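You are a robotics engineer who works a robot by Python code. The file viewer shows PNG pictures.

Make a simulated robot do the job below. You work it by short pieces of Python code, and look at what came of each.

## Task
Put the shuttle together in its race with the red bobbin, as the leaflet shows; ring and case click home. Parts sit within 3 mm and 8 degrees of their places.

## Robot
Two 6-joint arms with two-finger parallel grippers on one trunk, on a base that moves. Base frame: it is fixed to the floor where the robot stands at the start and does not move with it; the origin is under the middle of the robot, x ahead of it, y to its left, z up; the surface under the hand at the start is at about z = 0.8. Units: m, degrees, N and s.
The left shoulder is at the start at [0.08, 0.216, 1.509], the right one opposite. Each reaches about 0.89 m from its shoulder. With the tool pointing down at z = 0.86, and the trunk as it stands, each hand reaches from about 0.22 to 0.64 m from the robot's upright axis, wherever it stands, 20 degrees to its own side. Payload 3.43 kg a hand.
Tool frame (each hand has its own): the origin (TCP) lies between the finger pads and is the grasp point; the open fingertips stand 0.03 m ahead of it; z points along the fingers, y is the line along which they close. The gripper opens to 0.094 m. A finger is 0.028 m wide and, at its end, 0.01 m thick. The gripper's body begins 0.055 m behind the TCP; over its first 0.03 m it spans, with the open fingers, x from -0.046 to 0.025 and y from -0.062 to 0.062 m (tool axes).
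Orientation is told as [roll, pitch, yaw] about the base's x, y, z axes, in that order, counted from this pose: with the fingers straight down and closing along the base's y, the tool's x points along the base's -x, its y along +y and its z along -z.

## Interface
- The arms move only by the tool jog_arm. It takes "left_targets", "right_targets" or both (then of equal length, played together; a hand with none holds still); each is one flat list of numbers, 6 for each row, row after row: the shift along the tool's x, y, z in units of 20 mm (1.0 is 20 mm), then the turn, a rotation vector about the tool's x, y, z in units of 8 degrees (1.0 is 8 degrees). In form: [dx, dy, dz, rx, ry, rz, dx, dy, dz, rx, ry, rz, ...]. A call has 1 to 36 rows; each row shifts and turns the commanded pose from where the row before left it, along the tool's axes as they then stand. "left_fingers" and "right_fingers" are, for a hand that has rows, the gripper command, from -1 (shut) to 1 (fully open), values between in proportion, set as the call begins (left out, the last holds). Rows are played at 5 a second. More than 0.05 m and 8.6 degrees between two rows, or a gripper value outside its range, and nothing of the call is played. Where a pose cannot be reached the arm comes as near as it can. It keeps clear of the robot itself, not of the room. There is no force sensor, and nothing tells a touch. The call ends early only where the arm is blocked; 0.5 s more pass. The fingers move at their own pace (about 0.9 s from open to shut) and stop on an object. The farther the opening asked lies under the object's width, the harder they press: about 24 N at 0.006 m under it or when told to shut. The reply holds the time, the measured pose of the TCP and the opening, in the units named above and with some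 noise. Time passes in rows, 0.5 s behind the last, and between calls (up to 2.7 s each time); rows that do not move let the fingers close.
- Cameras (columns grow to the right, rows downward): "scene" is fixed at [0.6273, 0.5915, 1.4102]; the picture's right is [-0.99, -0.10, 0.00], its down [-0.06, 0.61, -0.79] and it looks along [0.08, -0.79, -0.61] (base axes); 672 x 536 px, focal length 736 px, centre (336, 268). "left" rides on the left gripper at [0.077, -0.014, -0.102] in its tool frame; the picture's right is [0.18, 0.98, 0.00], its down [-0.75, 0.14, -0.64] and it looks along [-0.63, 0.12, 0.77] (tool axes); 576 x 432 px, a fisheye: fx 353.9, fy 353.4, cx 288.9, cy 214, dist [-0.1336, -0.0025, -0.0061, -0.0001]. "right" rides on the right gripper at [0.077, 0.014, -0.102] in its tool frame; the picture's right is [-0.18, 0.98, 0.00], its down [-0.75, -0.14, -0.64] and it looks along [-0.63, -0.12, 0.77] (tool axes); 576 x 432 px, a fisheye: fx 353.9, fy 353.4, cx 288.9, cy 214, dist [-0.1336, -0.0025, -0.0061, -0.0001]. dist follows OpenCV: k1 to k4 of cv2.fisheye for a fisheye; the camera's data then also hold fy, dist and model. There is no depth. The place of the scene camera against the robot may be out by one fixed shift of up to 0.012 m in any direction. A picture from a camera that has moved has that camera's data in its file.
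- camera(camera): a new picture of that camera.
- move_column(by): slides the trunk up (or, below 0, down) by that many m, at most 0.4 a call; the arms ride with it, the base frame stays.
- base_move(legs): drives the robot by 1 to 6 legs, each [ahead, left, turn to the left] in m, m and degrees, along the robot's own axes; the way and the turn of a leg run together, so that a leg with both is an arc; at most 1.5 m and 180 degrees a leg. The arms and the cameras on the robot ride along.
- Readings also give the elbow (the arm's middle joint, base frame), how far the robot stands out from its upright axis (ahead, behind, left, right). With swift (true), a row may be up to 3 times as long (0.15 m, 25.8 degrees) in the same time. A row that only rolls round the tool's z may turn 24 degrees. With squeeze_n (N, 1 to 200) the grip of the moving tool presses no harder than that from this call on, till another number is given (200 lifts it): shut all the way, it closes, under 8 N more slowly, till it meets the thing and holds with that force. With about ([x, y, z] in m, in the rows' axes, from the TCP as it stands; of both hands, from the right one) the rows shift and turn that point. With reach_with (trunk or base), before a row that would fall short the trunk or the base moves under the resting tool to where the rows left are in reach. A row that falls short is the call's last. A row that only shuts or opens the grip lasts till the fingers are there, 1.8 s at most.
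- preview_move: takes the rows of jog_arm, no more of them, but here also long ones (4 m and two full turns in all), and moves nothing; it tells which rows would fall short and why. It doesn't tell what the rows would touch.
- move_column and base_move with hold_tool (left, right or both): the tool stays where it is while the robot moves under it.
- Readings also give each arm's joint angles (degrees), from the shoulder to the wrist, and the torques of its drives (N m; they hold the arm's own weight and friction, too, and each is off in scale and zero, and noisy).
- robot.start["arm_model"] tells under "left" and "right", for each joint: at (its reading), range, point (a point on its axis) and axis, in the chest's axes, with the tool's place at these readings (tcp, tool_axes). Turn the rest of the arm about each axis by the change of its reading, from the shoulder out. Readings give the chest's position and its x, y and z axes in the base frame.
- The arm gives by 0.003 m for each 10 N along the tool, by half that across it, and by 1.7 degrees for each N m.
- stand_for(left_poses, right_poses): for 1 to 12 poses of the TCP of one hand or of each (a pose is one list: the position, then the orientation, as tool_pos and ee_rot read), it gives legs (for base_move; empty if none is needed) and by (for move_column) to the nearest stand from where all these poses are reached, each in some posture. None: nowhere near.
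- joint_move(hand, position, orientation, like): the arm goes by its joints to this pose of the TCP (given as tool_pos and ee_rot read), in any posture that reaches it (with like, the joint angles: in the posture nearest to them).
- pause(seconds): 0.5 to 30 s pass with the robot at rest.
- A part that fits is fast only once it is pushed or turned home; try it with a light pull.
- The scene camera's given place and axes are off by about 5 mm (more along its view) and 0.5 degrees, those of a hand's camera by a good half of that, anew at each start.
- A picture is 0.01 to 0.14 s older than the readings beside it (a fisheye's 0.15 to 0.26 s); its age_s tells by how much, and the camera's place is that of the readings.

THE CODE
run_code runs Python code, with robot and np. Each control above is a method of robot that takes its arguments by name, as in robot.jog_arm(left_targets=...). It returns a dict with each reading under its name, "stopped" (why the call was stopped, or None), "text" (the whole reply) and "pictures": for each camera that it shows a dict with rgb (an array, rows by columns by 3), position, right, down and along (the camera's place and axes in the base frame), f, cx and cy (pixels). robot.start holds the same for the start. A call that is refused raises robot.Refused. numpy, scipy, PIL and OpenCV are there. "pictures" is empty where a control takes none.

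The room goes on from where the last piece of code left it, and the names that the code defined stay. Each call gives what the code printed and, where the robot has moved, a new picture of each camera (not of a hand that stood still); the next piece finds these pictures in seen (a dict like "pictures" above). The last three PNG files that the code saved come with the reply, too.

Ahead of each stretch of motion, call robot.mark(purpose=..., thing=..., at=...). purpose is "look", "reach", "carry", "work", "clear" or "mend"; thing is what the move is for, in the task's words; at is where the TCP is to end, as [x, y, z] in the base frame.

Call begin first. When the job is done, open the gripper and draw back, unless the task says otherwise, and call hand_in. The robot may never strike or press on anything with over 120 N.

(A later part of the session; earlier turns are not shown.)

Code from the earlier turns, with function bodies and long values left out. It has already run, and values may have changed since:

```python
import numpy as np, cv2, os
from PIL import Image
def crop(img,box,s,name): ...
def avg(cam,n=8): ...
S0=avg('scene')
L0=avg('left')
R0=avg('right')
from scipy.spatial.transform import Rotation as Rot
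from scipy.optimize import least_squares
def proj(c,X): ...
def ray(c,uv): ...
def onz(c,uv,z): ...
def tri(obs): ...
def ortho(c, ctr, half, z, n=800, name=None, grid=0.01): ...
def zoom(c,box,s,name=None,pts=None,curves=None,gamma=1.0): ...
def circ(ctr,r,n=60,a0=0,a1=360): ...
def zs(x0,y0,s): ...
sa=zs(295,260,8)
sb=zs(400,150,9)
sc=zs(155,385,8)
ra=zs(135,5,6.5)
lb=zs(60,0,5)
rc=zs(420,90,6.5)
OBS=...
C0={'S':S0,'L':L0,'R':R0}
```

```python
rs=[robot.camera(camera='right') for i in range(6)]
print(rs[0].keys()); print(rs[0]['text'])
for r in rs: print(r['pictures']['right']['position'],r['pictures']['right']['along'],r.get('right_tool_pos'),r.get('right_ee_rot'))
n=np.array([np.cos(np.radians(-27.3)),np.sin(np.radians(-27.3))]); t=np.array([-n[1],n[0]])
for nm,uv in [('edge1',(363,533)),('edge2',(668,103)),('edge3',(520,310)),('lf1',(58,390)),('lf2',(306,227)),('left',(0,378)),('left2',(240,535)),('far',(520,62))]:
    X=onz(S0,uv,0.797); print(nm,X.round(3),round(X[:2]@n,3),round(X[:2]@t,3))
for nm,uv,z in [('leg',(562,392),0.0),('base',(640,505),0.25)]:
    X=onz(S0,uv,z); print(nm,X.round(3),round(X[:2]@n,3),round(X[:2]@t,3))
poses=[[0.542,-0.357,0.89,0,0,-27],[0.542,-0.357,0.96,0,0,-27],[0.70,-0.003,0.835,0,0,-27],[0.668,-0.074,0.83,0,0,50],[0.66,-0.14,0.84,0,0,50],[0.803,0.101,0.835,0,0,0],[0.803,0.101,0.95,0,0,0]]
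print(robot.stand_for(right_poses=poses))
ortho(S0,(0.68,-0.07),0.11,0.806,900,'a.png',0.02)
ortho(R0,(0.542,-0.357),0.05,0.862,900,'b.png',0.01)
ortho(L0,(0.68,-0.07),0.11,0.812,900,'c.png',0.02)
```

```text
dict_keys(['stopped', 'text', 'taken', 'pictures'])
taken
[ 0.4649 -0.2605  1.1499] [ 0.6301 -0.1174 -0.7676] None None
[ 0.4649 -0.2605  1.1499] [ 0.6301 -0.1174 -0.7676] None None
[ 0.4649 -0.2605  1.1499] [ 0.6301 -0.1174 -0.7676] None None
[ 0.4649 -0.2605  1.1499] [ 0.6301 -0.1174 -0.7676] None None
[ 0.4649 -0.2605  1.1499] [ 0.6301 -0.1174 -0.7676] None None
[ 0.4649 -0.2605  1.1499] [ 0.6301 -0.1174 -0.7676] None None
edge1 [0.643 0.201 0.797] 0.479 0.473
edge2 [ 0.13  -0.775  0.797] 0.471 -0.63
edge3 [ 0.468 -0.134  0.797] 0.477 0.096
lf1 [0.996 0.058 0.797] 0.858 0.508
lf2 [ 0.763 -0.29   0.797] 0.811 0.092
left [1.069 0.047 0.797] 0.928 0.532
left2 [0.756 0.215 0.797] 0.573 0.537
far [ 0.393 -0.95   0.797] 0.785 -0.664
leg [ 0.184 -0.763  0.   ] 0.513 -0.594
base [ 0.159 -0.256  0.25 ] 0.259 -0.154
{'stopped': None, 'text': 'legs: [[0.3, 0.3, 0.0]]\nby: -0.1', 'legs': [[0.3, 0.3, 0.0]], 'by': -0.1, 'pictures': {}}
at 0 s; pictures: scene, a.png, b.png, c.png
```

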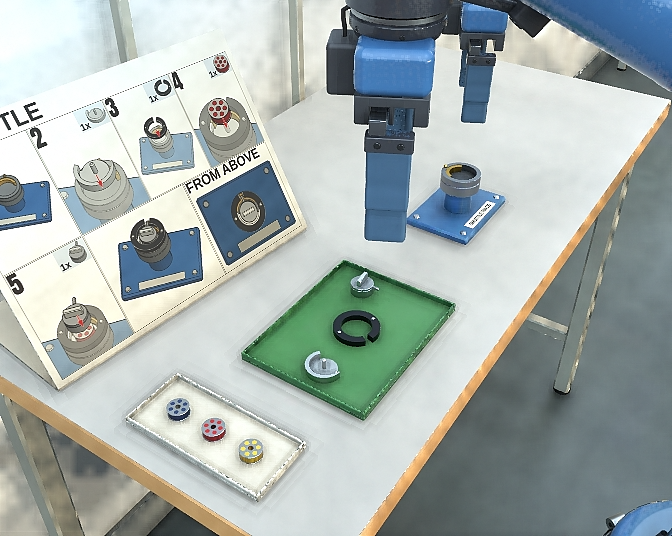

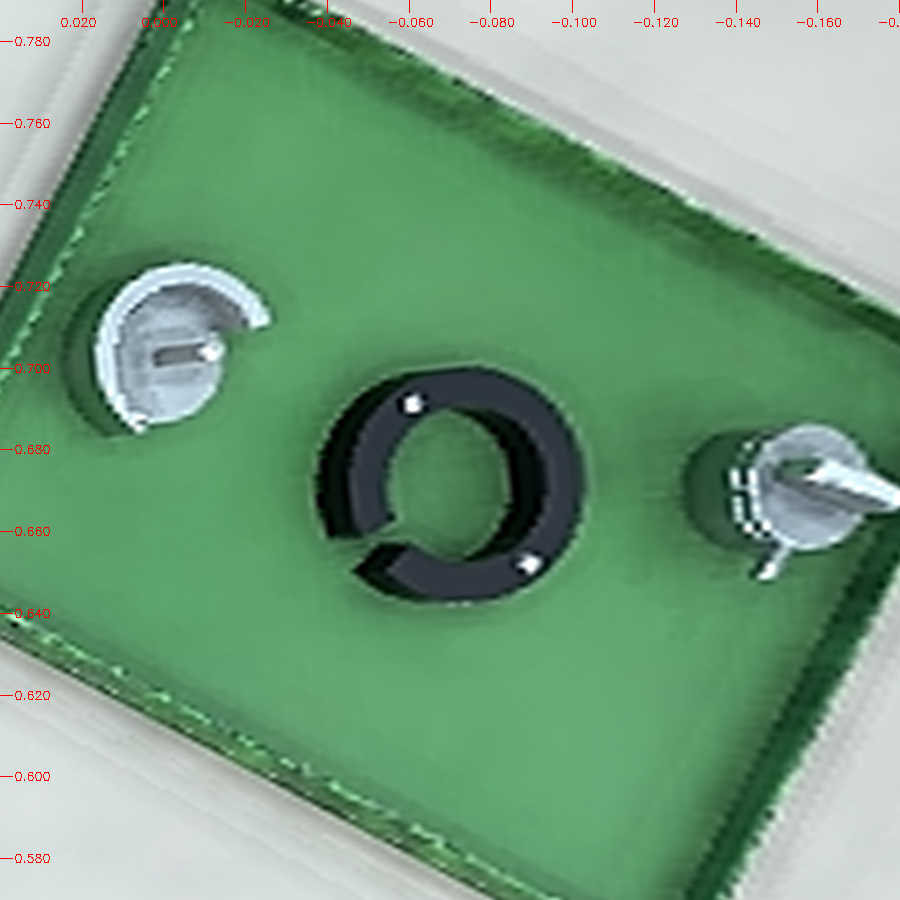

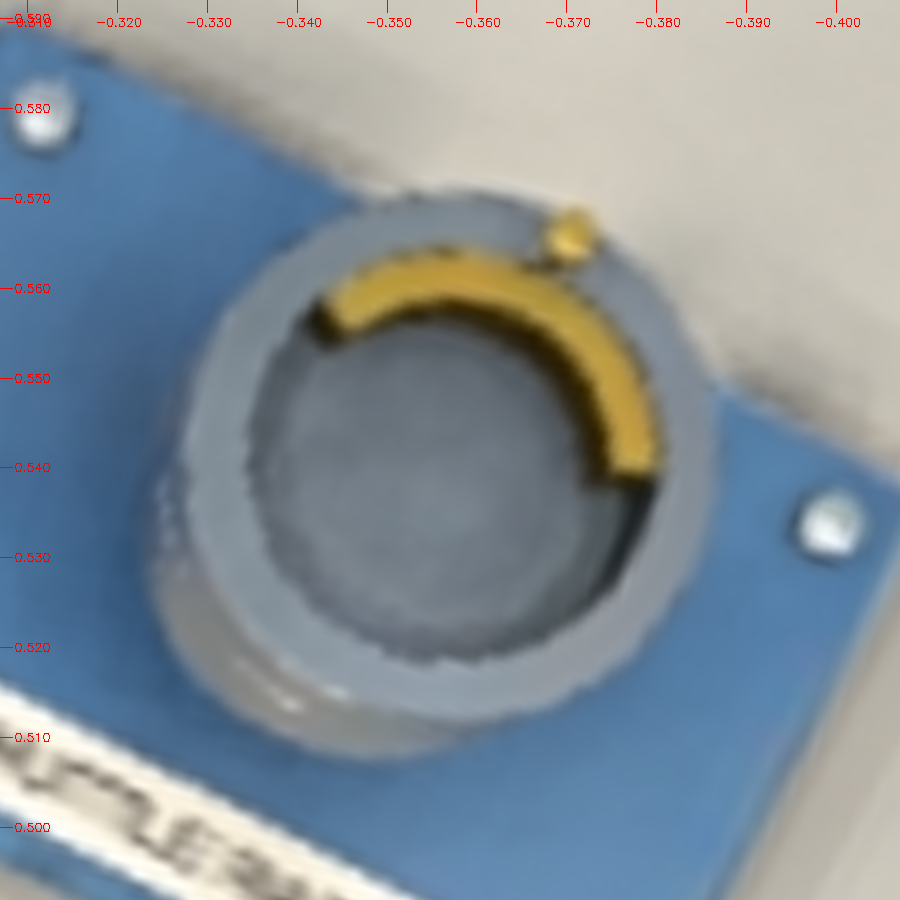

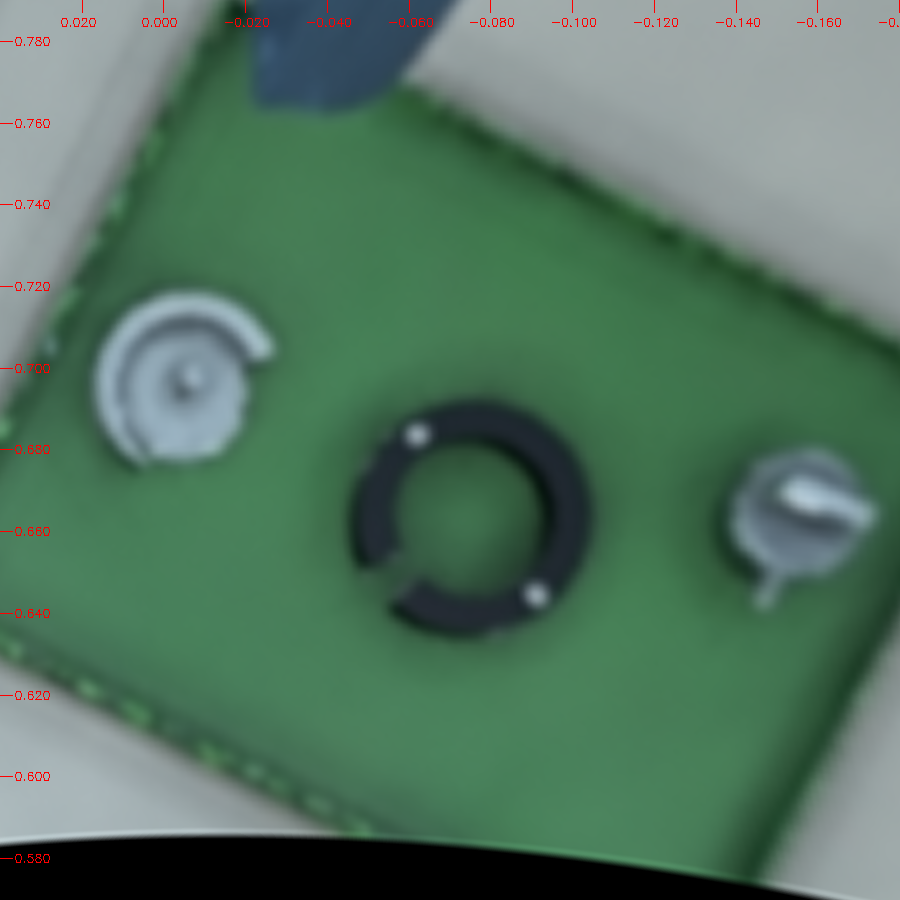

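```python
for nm,uv,z in [('castor1',(401,42),0.04),('castor2',(535,222),0.04),('T2',(511,258),0.09),('T1',(368,103),0.09),('tablecorner',(383,80),0.797)]:
    X=onz(L0,uv,z); print(nm,X.round(3),round(X[:2]@n,3),round(X[:2]@t,3))
for uv in [(553,260),(500,300),(572,280),(500,400)]:
    print(uv,[onz(L0,uv,z).round(2) for z in (0.3,0.6,0.9,1.1)])
print(onz(R0,(508,42),0.04))
zoom(L0,(280,0,576,432),2.8,'a.png',gamma=0.7)
ortho(L0,(0.9,0.6),1.0,0.05,900,'b.png',0.2)
```

```text
castor1 [0.675 0.531 0.04 ] 0.356 0.781
castor2 [1.325 1.784 0.04 ] 0.359 2.193
T2 [1.597 1.703 0.09 ] 0.638 2.246
T1 [0.94  0.458 0.09 ] 0.625 0.839
tablecorner [0.662 0.249 0.797] 0.474 0.525
(553, 260) [array([1.39, 1.89, 0.3 ]), array([1.12, 1.32, 0.6 ]), array([0.86, 0.75, 0.9 ]), array([0.68, 0.37, 1.1 ])]
(500, 300) [array([1.76, 1.61, 0.3 ]), array([1.37, 1.13, 0.6 ]), array([0.99, 0.65, 0.9 ]), array([0.74, 0.33, 1.1 ])]
(572, 280) [array([1.58, 2.53, 0.3 ]), array([1.25, 1.76, 0.6 ]), array([0.93, 0.98, 0.9 ]), array([0.71, 0.47, 1.1 ])]
(500, 400) [array([4.86, 4.7 , 0.3 ]), array([3.49, 3.24, 0.6 ]), array([2.12, 1.78, 0.9 ]), array([1.21, 0.8 , 1.1 ])]
[0.67667125 0.5667066  0.04      ]
at 0 s; pictures: a.png, b.png
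```

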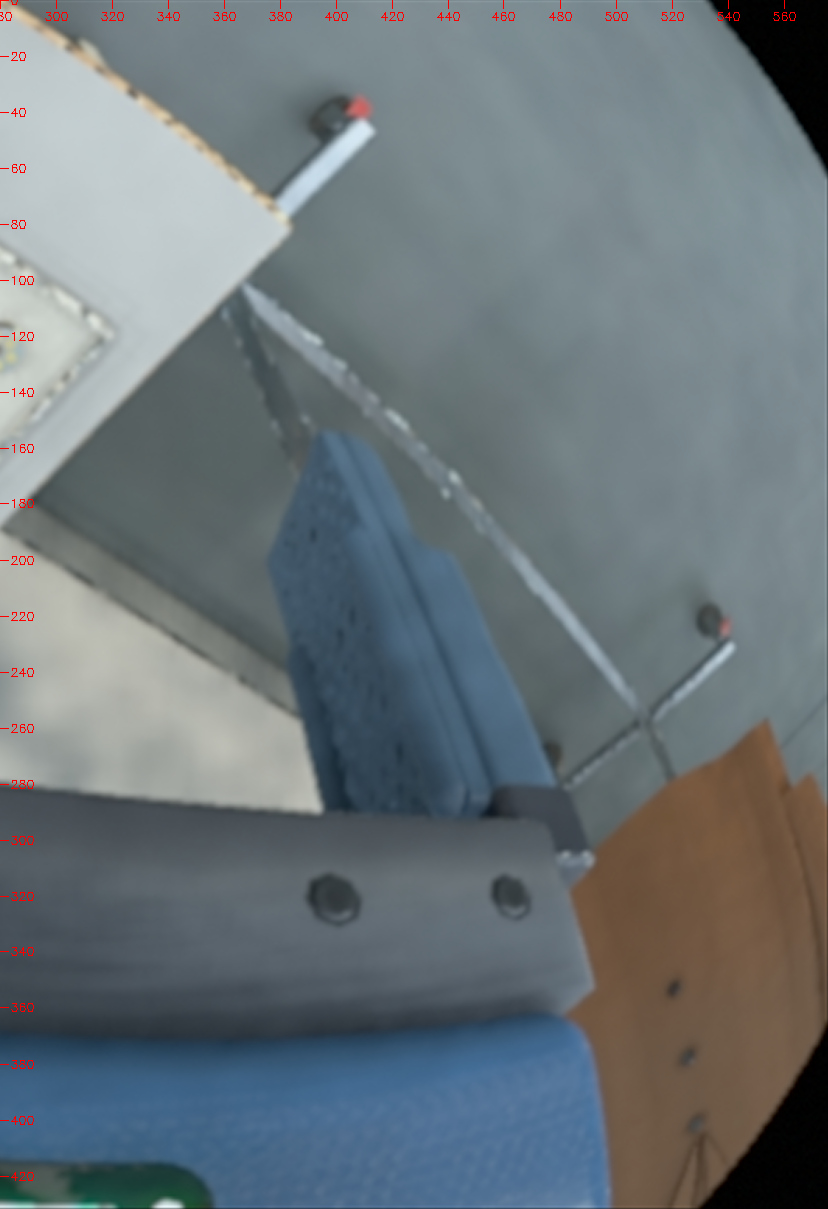

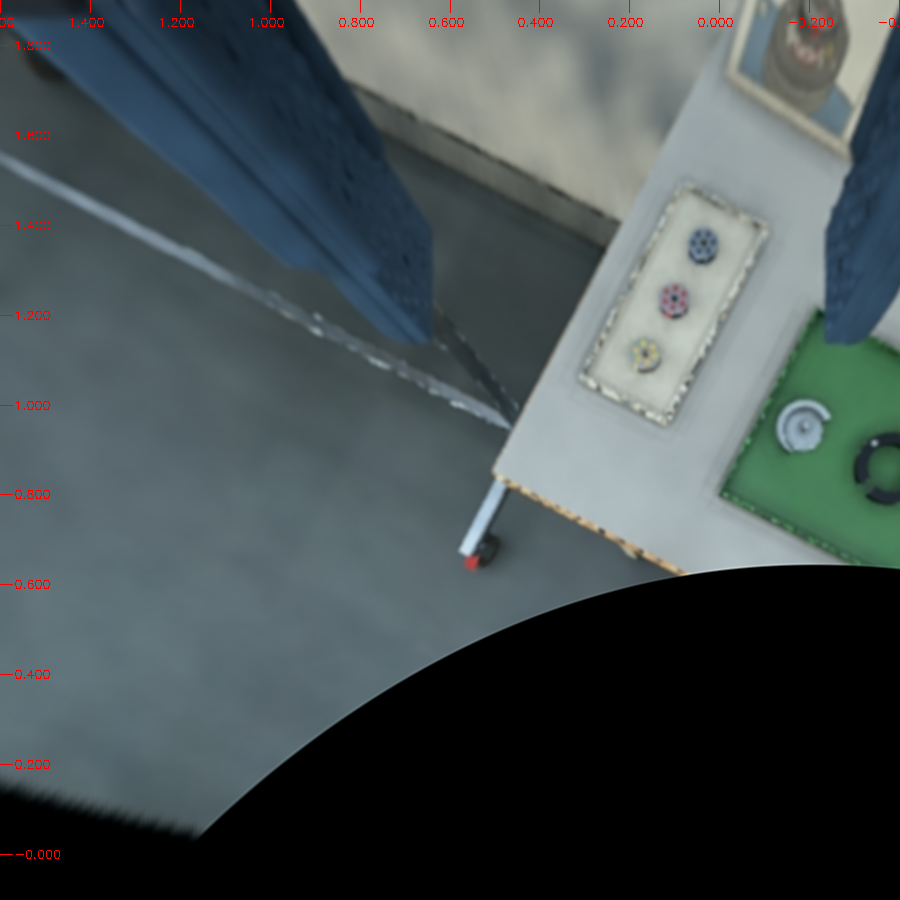

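```python
robot.mark(purpose='reach',thing='shuttle hook',at=[0.70,-0.003,0.84])
r=robot.base_move(legs=[[0.22,0.21,0]]); print(r['text'])
if not r['stopped']:
    r=robot.move_column(by=-0.08); print(r['text'])
R1=avg('right'); print({k:v for k,v in R1.items() if k!='rgb'})
```

```text
clock: 3.0
left_tool_pos: [0.8399, 0.323, 1.1423]
left_ee_rot: [0.1, 0.0, 0.1]
left_opening: 0.094
left_joint angles: [-10.8, 38.4, 0.0, 76.4, 0.0, -114.8, 10.8]
left_joint torques: [-0.44, 20.53, 0.74, 7.28, -0.04, -0.03, -0.13]
left_elbow: [0.5412, 0.3809, 1.2475]
right_tool_pos: [0.753, -0.0642, 1.0475]
right_ee_rot: [0.0, 0.0, 0.0]
right_opening: 0.0941
right_joint angles: [7.4, 19.2, 0.0, 90.9, 0.0, -110.0, -7.4]
right_joint torques: [0.61, 15.19, -0.93, 6.04, -0.01, -0.2, -0.06]
right_elbow: [0.4446, -0.0251, 1.177]
trunk travel left (down, up): [-0.84, 0.0]
robot x, y, heading: [0.2094, 0.2131, -0.1]
stands out: [0.673, 0.365, 0.335, 0.338]
chest position: [0.2109, 0.21, 1.5082]
chest axes: [[1.0, 0.0, 0.001], [0.0, 1.0, 0.0009], [-0.001, -0.0009, 1.0]]
clock: 4.5
left_tool_pos: [0.8411, 0.3243, 1.0614]
left_ee_rot: [0.0, 0.0, 0.1]
left_opening: 0.094
left_joint angles: [-10.8, 38.5, 0.0, 76.3, 0.0, -114.7, 10.8]
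left_joint torques: [-0.69, 20.59, 0.63, 7.0, 0.02, 0.01, -0.08]
left_elbow: [0.543, 0.3797, 1.1674]
right_tool_pos: [0.7551, -0.0626, 0.9671]
right_ee_rot: [0.0, 0.0, 0.0]
right_opening: 0.0941
right_joint angles: [7.4, 19.2, 0.0, 90.9, 0.0, -110.1, -7.4]
right_joint torques: [0.61, 14.72, -0.83, 5.68, -0.13, -0.15, -0.05]
right_elbow: [0.4481, -0.0237, 1.1004]
trunk travel left (down, up): [-0.76, 0.08]
robot x, y, heading: [0.2096, 0.2132, -0.1]
stands out: [0.675, 0.365, 0.335, 0.337]
chest position: [0.2148, 0.2125, 1.4296]
chest axes: [[1.0, 0.0001, -0.0005], [-0.0001, 1.0, 0.0], [0.0005, 0.0, 1.0]]
{'position': array([ 0.6771, -0.0479,  1.0696]), 'right': array([ 0.1843,  0.9829, -0.0015]), 'down': array([ 0.7538, -0.1404,  0.6419]), 'along': array([ 0.6307, -0.1194, -0.7667]), 'f': 353.9, 'cx': 288.9, 'cy': 214.0, 'fy': 353.4, 'dist': array([-1.336e-01, -2.500e-03, -6.100e-03, -1.000e-04]), 'model': 'fisheye', 'age_s': 0.225, 'sd': np.float64(5.071250049227314)}
at 4 s; pictures: scene, right, left
```

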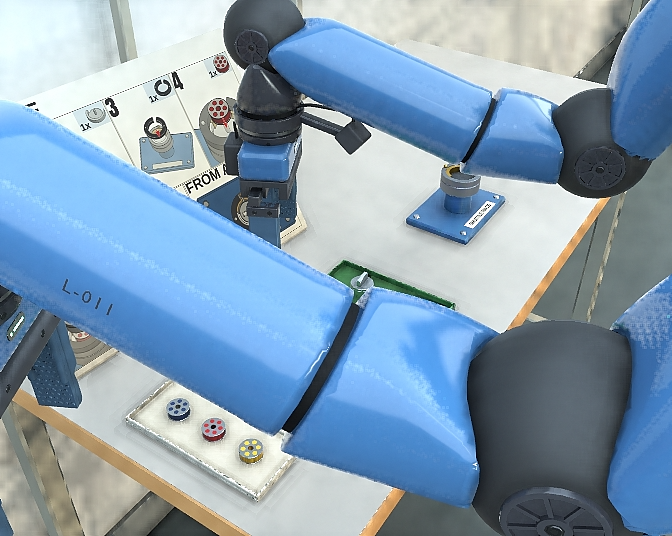

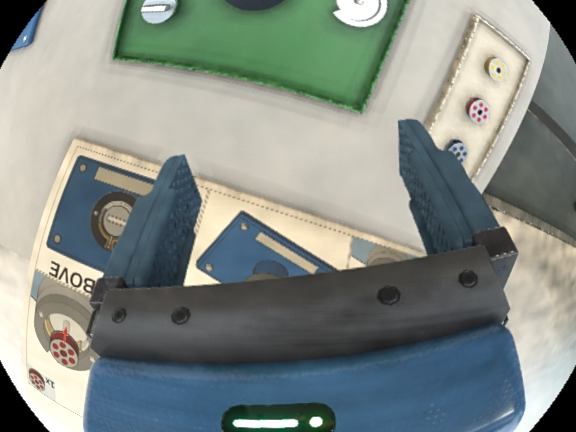

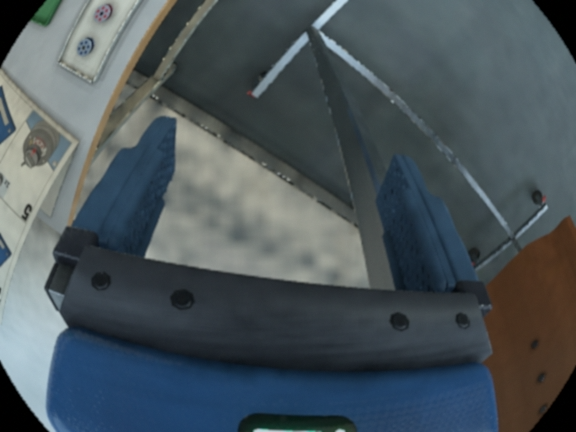

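```python
zoom(R1,(100,140,230,300),6,'a.png',gamma=0.6)
zoom(R1,(380,105,520,275),6,'b.png',gamma=0.6)
S1=avg('scene',4)
zoom(R1,(20,130,160,400),4,'c.png')
```

```text
at 4 s; pictures: a.png, b.png, c.png
```

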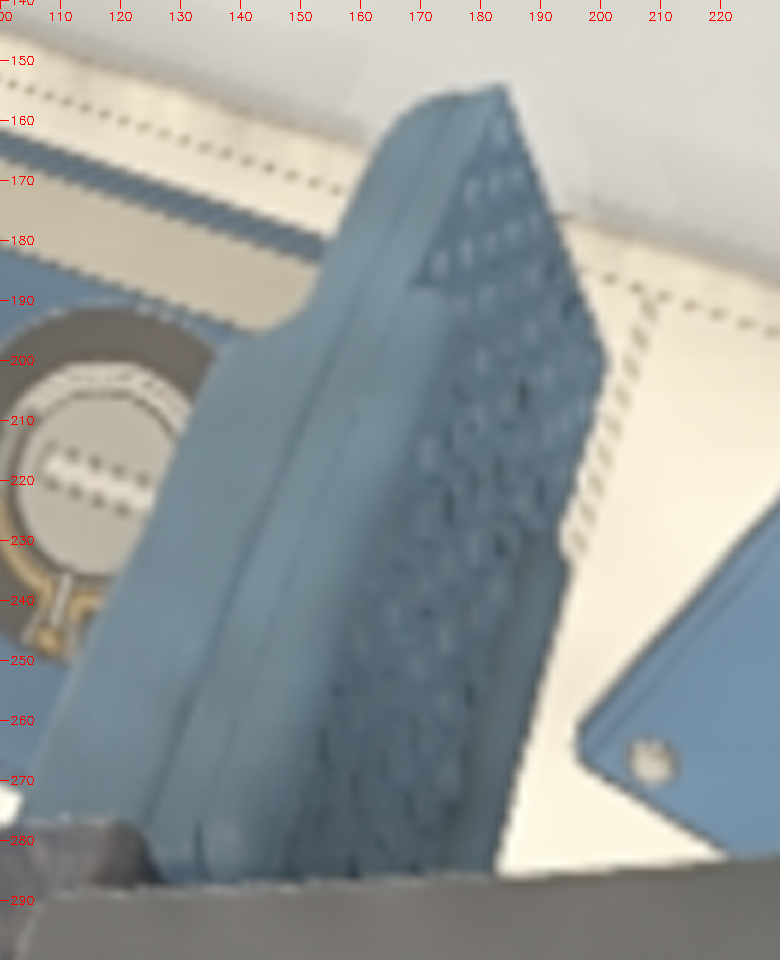

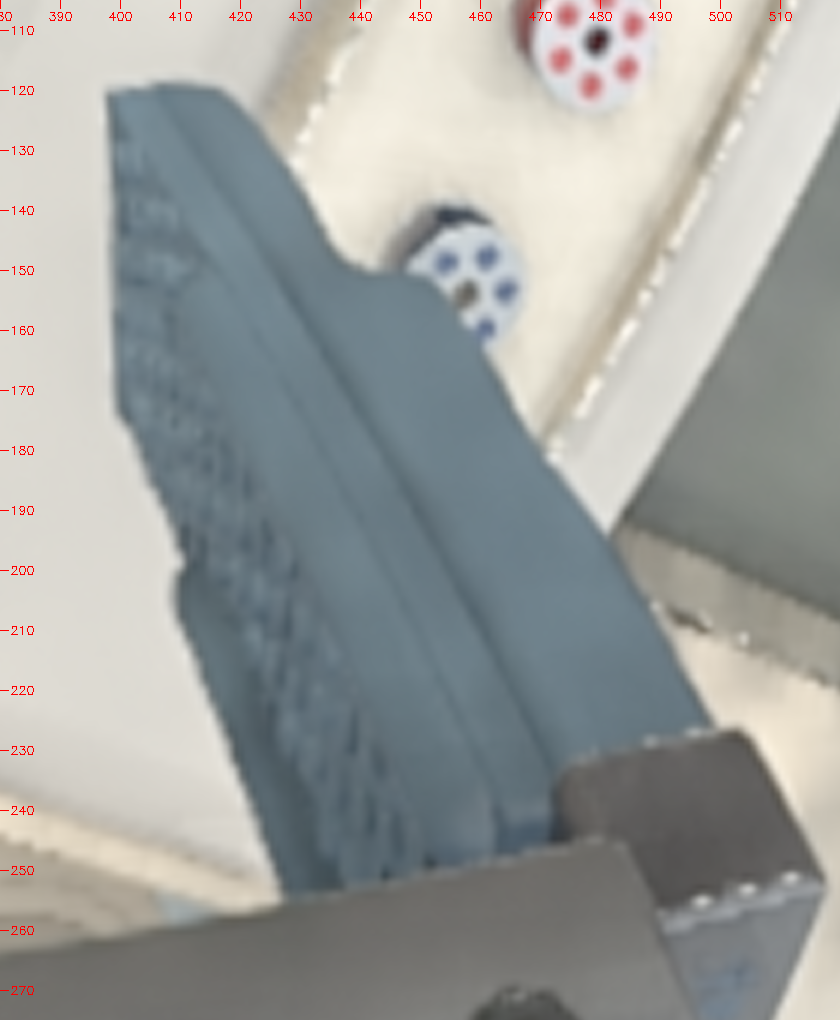

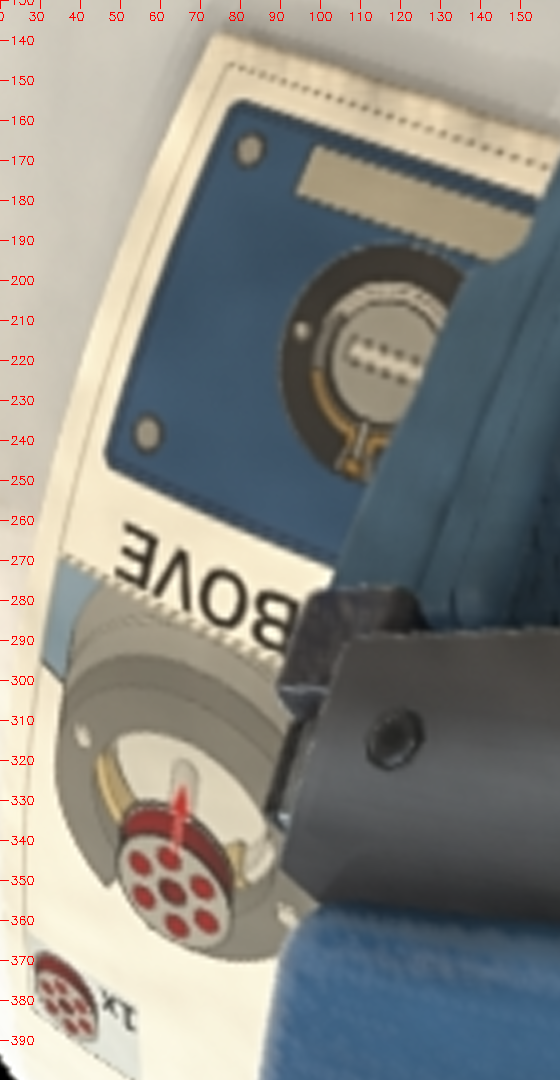

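```python
RD=np.diag([-1.,1,-1])
def Rt(rot): return Rot.from_euler('xyz',rot,degrees=True).as_matrix()@RD
az=np.radians(10.62); tl=np.radians(39.89)
Mr=np.array([-np.sin(az),np.cos(az),0]); Ma=np.array([-np.sin(tl)*np.cos(az),-np.sin(tl)*np.sin(az),np.cos(tl)]); Md=np.cross(Ma,Mr)
M0=np.stack([Mr,Md,Ma],1); m0=np.array([0.077,0.0144,-0.1024]); print(M0.T)
def toolpose(c):
    Rc=np.stack([c['right'],c['down'],c['along']],1); U,_,V=np.linalg.svd(Rc); Rc=U@V
    R=Rc@M0.T; return np.asarray(c['position'])-R@m0,R
def eul(R): return Rot.from_matrix(R@RD).as_euler('xyz',degrees=True)
for c in (R0,R1):
    p,R=toolpose(c); print(p.round(4),eul(R).round(2))
def mkcam(c,Rc,pos):
    q=dict(c); q['position']=np.array(pos); q['right'],q['down'],q['along']=Rc[:,0],Rc[:,1],Rc[:,2]; return q
CT=mkcam(R1,M0,m0)
FING=[((184,154),-0.047),((201.3,200.5),-0.047),((397.8,120.2),0.047),((399.2,173.5),0.047)]
for uv,y in FING:
    w=ray(CT,uv); print(onz(CT,uv,0.03).round(4),(m0+w*(y-m0[1])/w[1]).round(4))
for uv in [(169,188),(192.7,229),(412,150),(411,198)]:
    y=0.047*np.sign(uv[0]-300); w=ray(CT,uv); print((m0+w*(y-m0[1])/w[1]).round(4))
```

```text
[[-0.18429445  0.98287108  0.        ]
 [-0.75413446 -0.14140491 -0.64131573]
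 [-0.63033068 -0.11819093  0.76727709]]
[ 0.5419 -0.2748  1.0475] [0.06 0.02 0.  ]
[ 0.7542 -0.0625  0.9673] [-0.09 -0.03 -0.  ]
[ 0.0115 -0.0458  0.03  ] [ 0.0102 -0.047   0.0326]
[-0.0155 -0.0463  0.03  ] [-0.0165 -0.047   0.0315]
[0.0111 0.0494 0.03  ] [0.0155 0.047  0.0211]
[-0.017   0.0492  0.03  ] [-0.0109  0.047   0.0215]
[ 0.0096 -0.047   0.0066]
[-0.0165 -0.047   0.0106]
[0.0125 0.047  0.002 ]
[-0.0097  0.047   0.0022]
at 4 s; pictures: none, as the robot has not moved
```

```python
def fcmd(w): return float(np.clip(2*w/0.094-1,-1,1))
def yawR(psi): return Rt([0,0,psi])
CMD={'p':toolpose(R1)[0].copy(),'psi':0.0}
def rows_from(path):
    # path: list of (p,psi) after the current commanded pose
    rows=[];p0=CMD['p'];s0=CMD['psi']
    for p,s in path:
        d=yawR(s0).T@(np.asarray(p)-p0)
        rows+=list(d/0.02)+[0,0,-(s-s0)/8]
        p0=np.asarray(p);s0=s
    return [float(x) for x in rows]
def ease(N,k=0.3):
    u=(np.arange(N)+0.5)/N
    v=np.minimum(1,np.minimum(u,1-u)/k+0.25); s=np.cumsum(v); return s/s[-1]
def line(p,psi=None,N=None,v=0.03):
    p=np.asarray(p,float); psi=CMD['psi'] if psi is None else psi
    if N is None:
        N=1
        while True:
            s=ease(N); m=np.max(np.diff(np.r_[0,s]))
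            if m*np.linalg.norm(p-CMD['p'])<=v and m*abs(psi-CMD['psi'])<=8.4: break
            N+=1
    return [(CMD['p']+(p-CMD['p'])*s,CMD['psi']+(psi-CMD['psi'])*s) for s in ease(N)]
LOG=[]
def play(path,fingers=None,preview=False,**kw):
    rows=rows_from(path)
    if preview: 
        r=robot.preview_move(right_targets=rows); print(r['text']); return r
    if fingers is not None: kw['right_fingers']=fingers
    r=robot.jog_arm(right_targets=rows,**kw)
    CMD['p']=np.asarray(path[-1][0],float).copy(); CMD['psi']=path[-1][1]
    LOG.append(r)
    print('t',r['clock'],'stopped',r['stopped'],'cmd',CMD['p'].round(4),round(CMD['psi'],1),'read',r['right_tool_pos'],r['right_ee_rot'],'open',r['right_opening'])
    print('  j',r['right_joint angles'],'tq',r['right_joint torques'],'trunk',r['trunk travel left (down, up)'])
    return r
def look(n=8):
    c=avg('right',n); p,R=toolpose(c); print('campose->tool',p.round(4),eul(R).round(2)); return c
path=line([0.701,-0.002,0.885],-140)
print(len(path))
play(path,preview=True)
```

```text
21
every row is in reach
at 4 s; pictures: scene
```

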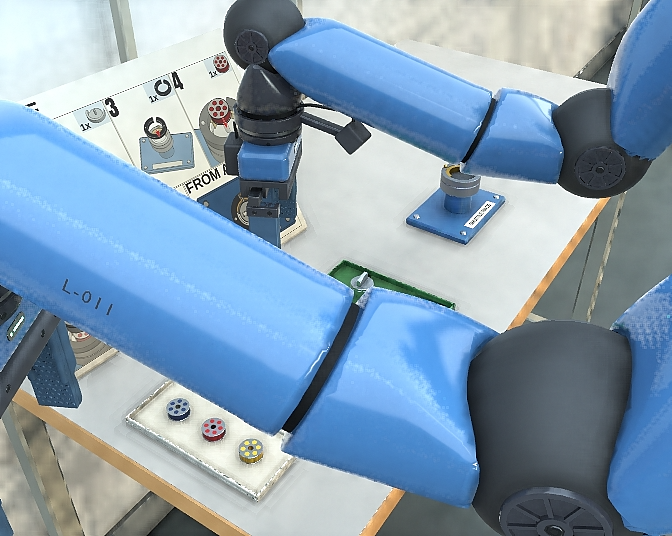

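```python
robot.mark(purpose='reach',thing='shuttle hook',at=[0.701,-0.002,0.836])
r=play(path,fingers=fcmd(0.062))
R2=look(12)
zoom(R2,(180,20,420,220),4.5,'a.png')
```

```text
t 9.0 stopped None cmd [ 0.701 -0.002  0.885] -140.0 read [0.701, -0.0026, 0.8842] [0.1, -0.2, -139.8] open 0.0621
  j [-0.3, 8.2, 0.0, 91.0, -0.2, -99.2, 140.1] tq [0.32, 12.58, -0.86, 6.1, -0.08, -0.18, -0.04] trunk [-0.76, 0.08]
campose->tool [ 0.7007 -0.0013  0.8839] [   0.17   -0.26 -139.74]
at 9 s; pictures: scene, right, a.png
```

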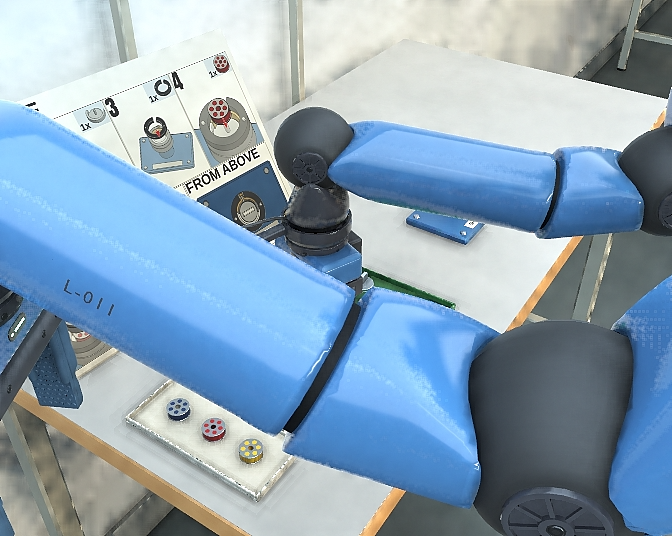

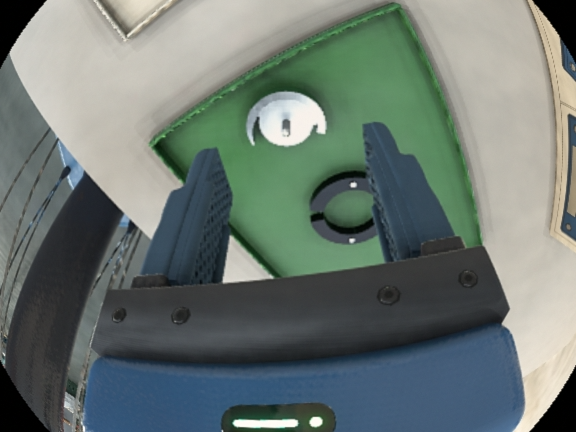

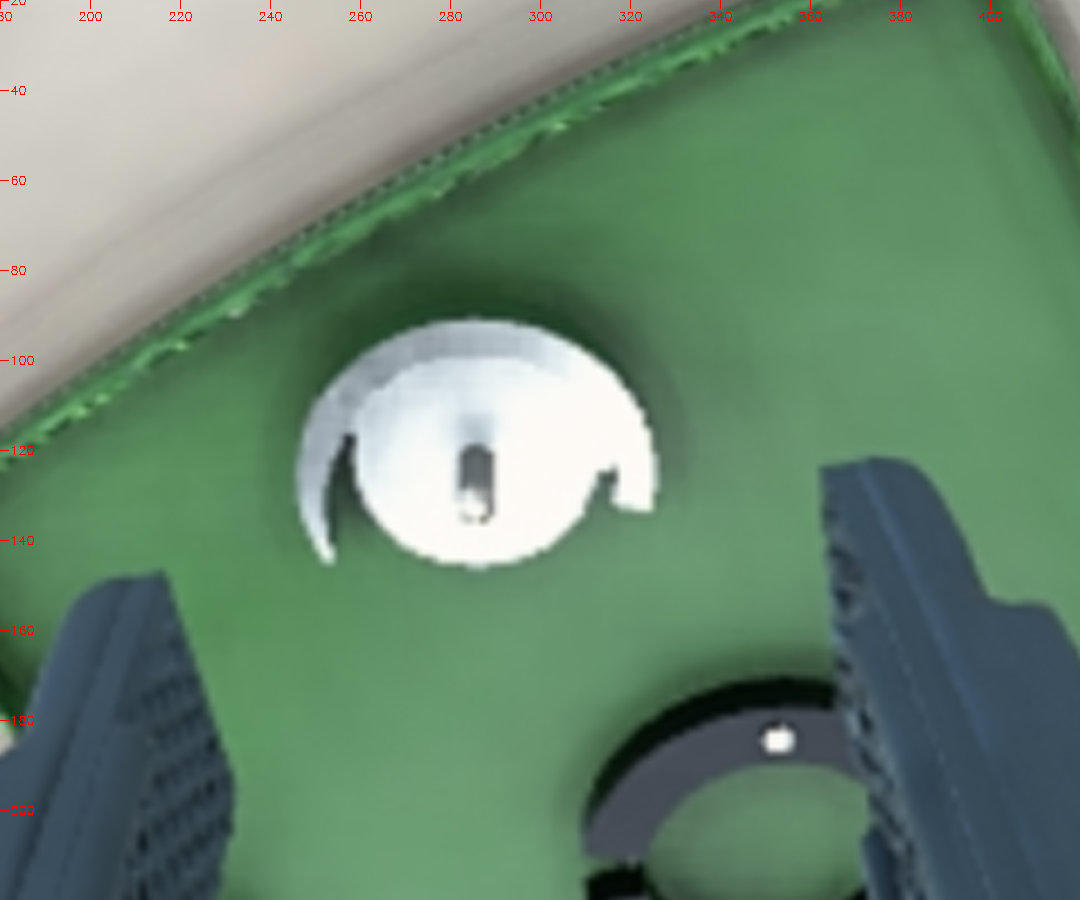

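```python
zoom(R2,(235,80,335,160),10,'a.png',gamma=1.6)
zoom(R2,(295,160,395,260),9,'b.png',gamma=0.7)
zoom(R1,(100,0,520,180),2.8,'c.png')
```

```text
at 9 s; pictures: a.png, b.png, c.png
```

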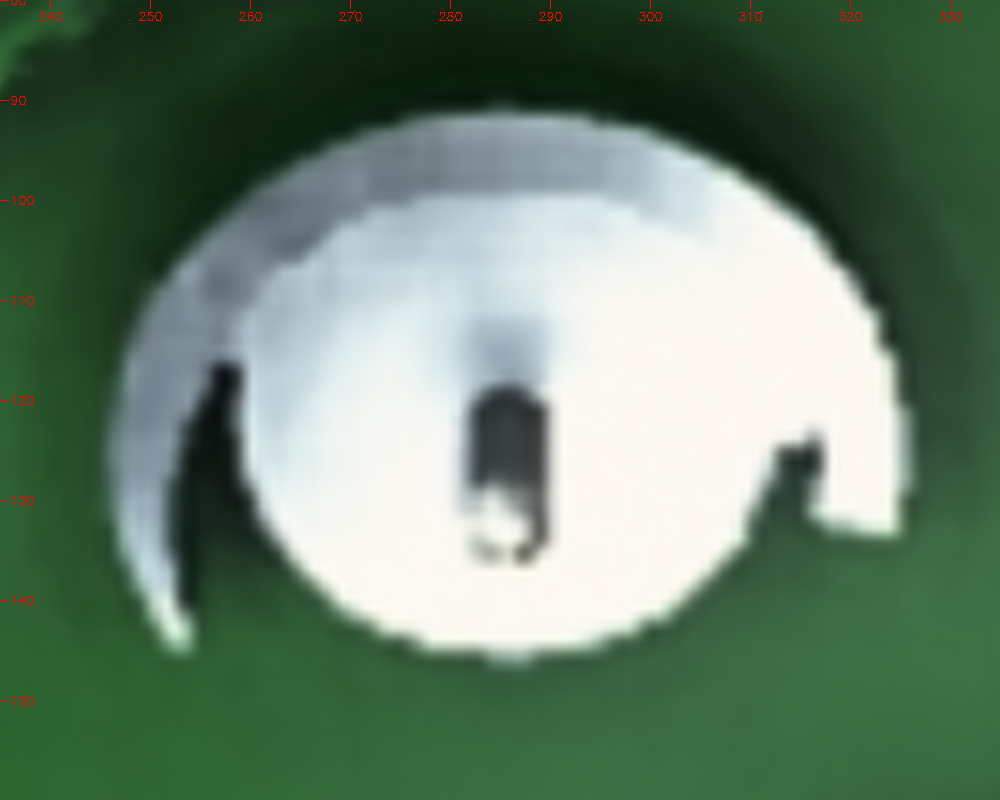

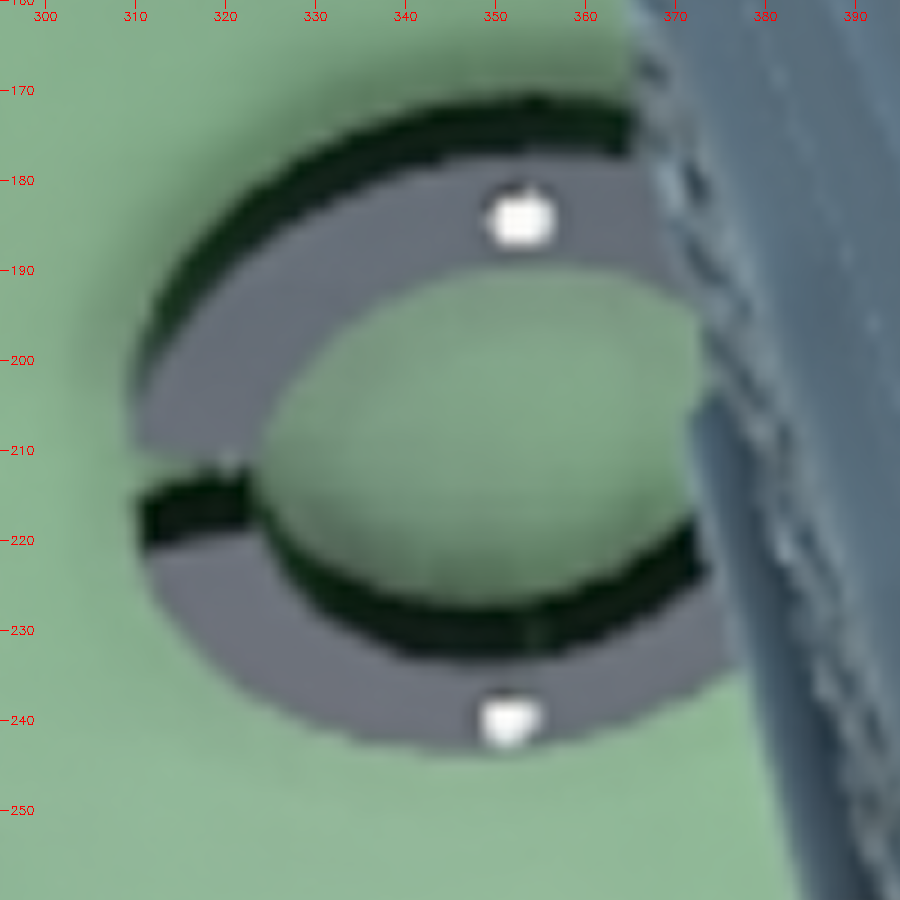

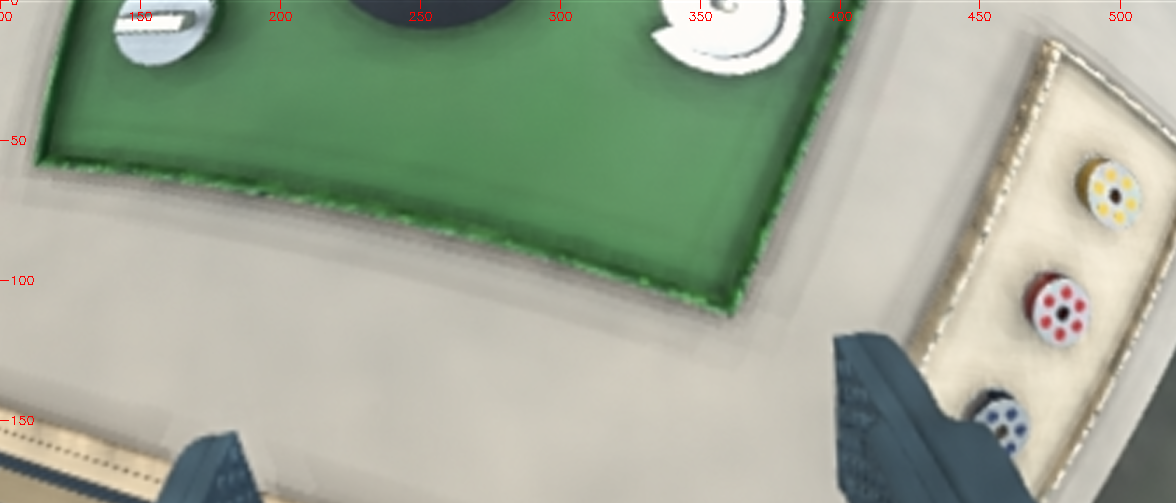

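```python
from scipy.ndimage import map_coordinates, gaussian_filter1d
VIEWS={'S':S0,'L':L0,'R0':R0,'R1':R1,'R2':R2}
PO={}
for k,o in OBS.items():
    if k=='ftip': continue
    PO[k]={('R0' if a=='R' else a):uv for a,uv in o.items()}
b2=zs(295,160,9); a2=zs(235,80,10); c1=zs(100,0,2.8)
PO['stud2']['R2']=b2(521,219); PO['stud1']['R2']=b2(510,718)
PO['post']['R2']=a2(506,522); PO['post']['R1']=c1(729,8)
PO['red']['R1']=(479.6,111.7); PO['blue']['R1']=(457.7,154.0); PO['yel']['R1']=c1(1115,196)
FOBS=[((184,154),0.094,-1,1),((201.3,200.5),0.094,-1,-1),((397.8,120.2),0.094,1,1),((399.2,173.5),0.094,1,-1)]
a3=zs(180,20,4.5)
FOBS+=[(a3(164,571),0.0621,-1,1),(a3(235,786),0.0621,-1,-1),(a3(820,465),0.0621,1,1)]
def edges(c,ctr,r,a0,a1,sign=0,w=2.5,n=None,ch=None,thr=3):
    n=n or max(4,int(abs(a1-a0)/5))
    img=np.asarray(c['rgb'],float); g=img.mean(2) if ch is None else img@np.asarray(ch,float)
    P=proj(c,circ(ctr,r,n,a0,a1)); T=proj(c,circ(ctr,r,n,a0+.5,a1+.5))-P; O=proj(c,circ(ctr,r+0.0005,n,a0,a1))-P
    out=[]
    for p,tt,o in zip(P,T,O):
        nn=np.array([-tt[1],tt[0]]); nn/=np.linalg.norm(nn); tu=tt/np.linalg.norm(tt)
        if nn@o<0: nn=-nn
        s=np.arange(-w-1,w+1.01,0.1)
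        v=np.mean([map_coordinates(g,[(p[1]+e*tu[1]+s*nn[1]),(p[0]+e*tu[0]+s*nn[0])],order=1,mode='nearest') for e in (-0.7,0,0.7)],0)
        d=gaussian_filter1d(v,5,order=1)*10
        d=np.abs(d) if sign==0 else d*sign
        d[:10]=0;d[-10:]=0;i=np.argmax(d)
        if d[i]>thr and 10<i<len(s)-11: out.append(p+nn*s[i])
    return np.array(out)
CO=[]  # (circle name, view, pts)
CIRC={} # name -> (centre key, z key, r key)
VAL={}
def cam_corr(name,x):
    c=VIEWS[name]; key='S' if name[0]=='S' else 'L' if name[0]=='L' else 'R'
    d=x['cam'+key]; Rc=np.stack([c['right'],c['down'],c['along']],1); U,_,V=np.linalg.svd(Rc); Rc=U@V; pos=np.asarray(c['position'],float)
    if key=='R':
        R=Rc@M0.T; p=pos-R@m0
        if 'v'+name in x: e=x['v'+name]; p=p+e[:3]; R=Rot.from_rotvec(e[3:]).as_matrix()@R
        return mkcam(c,R@Rot.from_rotvec(d[3:]).as_matrix()@M0,p+R@(m0+d[:3]))
    return mkcam(c,Rot.from_rotvec(d[3:]).as_matrix()@Rc,pos+d[:3])
def camT(x=None):
    d=(x or VAL)['camR']; return mkcam(R1,Rot.from_rotvec(d[3:]).as_matrix()@M0,m0+d[:3])
def fix(c):
    VIEWS['Rtmp']=c; q=cam_corr('Rtmp',VAL); del VIEWS['Rtmp']; return q
def circ_res(c,pts,ctr,r):
    Q=proj(c,circ(ctr,r,181)); A=Q[:-1];B=Q[1:]
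    i=np.argmin(((pts[:,None,:]-(A+B)[None]/2)**2).sum(-1),1)
    T=B[i]-A[i]; T/=np.linalg.norm(T,axis=1)[:,None]; D=pts-A[i]
    return T[:,0]*D[:,1]-T[:,1]*D[:,0]
PRI={'camS':([0]*6,[.008]*3+[.008]*3),'camL':([0]*6,[.003]*3+[.005]*3),'camR':([0]*6,[.003]*3+[.005]*3),'fing':([0.014,0.03,0,0],[0.0005,0.0005,0.0003,0.0003])}
VS=[0.0004]*3+[0.001]*3
def BA(verbose=True):
    for k in VIEWS:
        if k[0]=='R': PRI.setdefault('v'+k,([0]*6,VS))
    for k,(m,s) in PRI.items(): VAL.setdefault(k,np.array(m,float))
    for k,o in PO.items():
        if k not in VAL: VAL[k]=tri([(VIEWS[a],uv) for a,uv in o.items()])[0]
    keys=list(VAL); sz=[np.size(VAL[k]) for k in keys]; off=np.r_[0,np.cumsum(sz)]
    def un(v): return {k:v[off[i]:off[i+1]] for i,k in enumerate(keys)}
    def f(v,rep=False):
        x=un(v); C={k:cam_corr(k,x) for k in VIEWS}; out=[]
        for k,(m,s) in PRI.items(): out.append((x[k]-m)/np.array(s))
        for k,o in PO.items():
            for a,uv in o.items():
                e=proj(C[a],x[k])-uv; out.append(e/0.5)
                if rep and np.abs(e).max()>0.8: print('  big',k,a,e.round(1))
        ct=camT(x); fg=x['fing']
        for uv,w,sy,sx in FOBS:
            e=proj(ct,[sx*fg[0]+fg[3],sy*(w/2+fg[2]),fg[1]])-uv; out.append(e/0.6)
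            if rep and np.abs(e).max()>0.8: print('  fing',w,sy,sx,e.round(1))
        for nm,a,pts in CO:
            kc,kz,kr=CIRC[nm]; e=circ_res(C[a],pts,[x[kc][0],x[kc][1],x[kz][-1]],x[kr][0])
            out.append(e/0.4*min(1,np.sqrt(8/len(e))))
            if rep and (abs(e.mean())>0.25 or e.std()>0.35): print('  circ',nm,a,len(e),e.mean().round(2),e.std().round(2))
        return np.concatenate(out)
    v0=np.concatenate([np.ravel(VAL[k]) for k in keys]).astype(float)
    s=least_squares(f,v0,x_scale=0.001,loss='soft_l1',f_scale=2.0)
    VAL.update(un(s.x)); cov=np.linalg.pinv(s.jac.T@s.jac); sd=un(np.sqrt(np.diag(cov)))
    if verbose:
        f(s.x,True); print('cost',round(s.cost,1),len(s.fun))
        for k in keys:
            if k[0]!='v': print(k,(VAL[k]*1000).round(2),'+-',(sd[k]*1000).round(2))
    return sd
sd=BA()
```

```text
big stud1 R2 [0.8 0.1]
  big post L [-0.8  0.2]
  fing 0.094 1 -1 [-0.4 -1.4]
  fing 0.0621 -1 -1 [0.2 1.1]
cost 21.6 120
camS [-8.89  4.02 -0.03 -3.19  5.3   6.05] +- [4.39 4.31 5.07 5.32 5.82 3.02]
camL [-0.37  2.62 -2.37  4.66  1.99  2.97] +- [1.86 2.18 1.95 4.35 3.93 3.26]
camR [ 2.04 -2.5  -0.96 -2.96  5.77 -7.01] +- [0.77 0.52 0.97 2.93 3.65 2.01]
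fing [13.63 29.97  0.71  0.17] +- [0.18 0.49 0.28 0.3 ]
stud1 [643.61 -85.02 809.58] +- [0.61 0.66 1.34]
stud2 [682.52 -56.49 809.57] +- [0.53 0.57 1.4 ]
post [695.12  -0.83 815.88] +- [0.53 0.44 1.45]
blue [842.55  81.52 809.87] +- [0.95 0.77 2.  ]
red [797.97 104.52 810.48] +- [0.78 0.81 1.9 ]
yel [753.53 127.63 810.86] +- [0.7  0.86 1.82]
sc1 [ 475.57 -391.38  807.11] +- [1.14 1.56 2.9 ]
sc2 [ 528.93 -286.82  807.82] +- [0.98 0.83 1.99]
sc3 [ 596.64 -321.78  807.84] +- [1.06 0.96 2.1 ]
pin [ 559.68 -368.37  870.28] +- [1.05 1.19 2.31]
at 9 s; pictures: none, as the robot has not moved
```

```python
def CV(a): return cam_corr(a,VAL)
hc=VAL['post'][:2]; rc_=(VAL['stud1'][:2]+VAL['stud2'][:2])/2; print(hc,rc_)
def c3(c,z): return [c[0],c[1],z]
cur=[circ(c3(hc,0.8095),0.0222),circ(c3(hc,0.8095),0.0175),circ(c3(hc,0.8035),0.0165),circ(c3(rc_,0.8085),0.029),circ(c3(rc_,0.8085),0.019),circ(c3(rc_,0.801),0.029)]
zoom(CV('R2'),(235,80,395,260),6,'a.png',curves=cur)
zoom(CV('S'),(295,300,395,390),10,'b.png',curves=cur)
zoom(CV('R0'),(440,110,530,180),10,'c.png',curves=cur)
```

```text
[ 0.69511685 -0.00082739] [ 0.66306496 -0.07075286]
at 9 s; pictures: a.png, b.png, c.png
```

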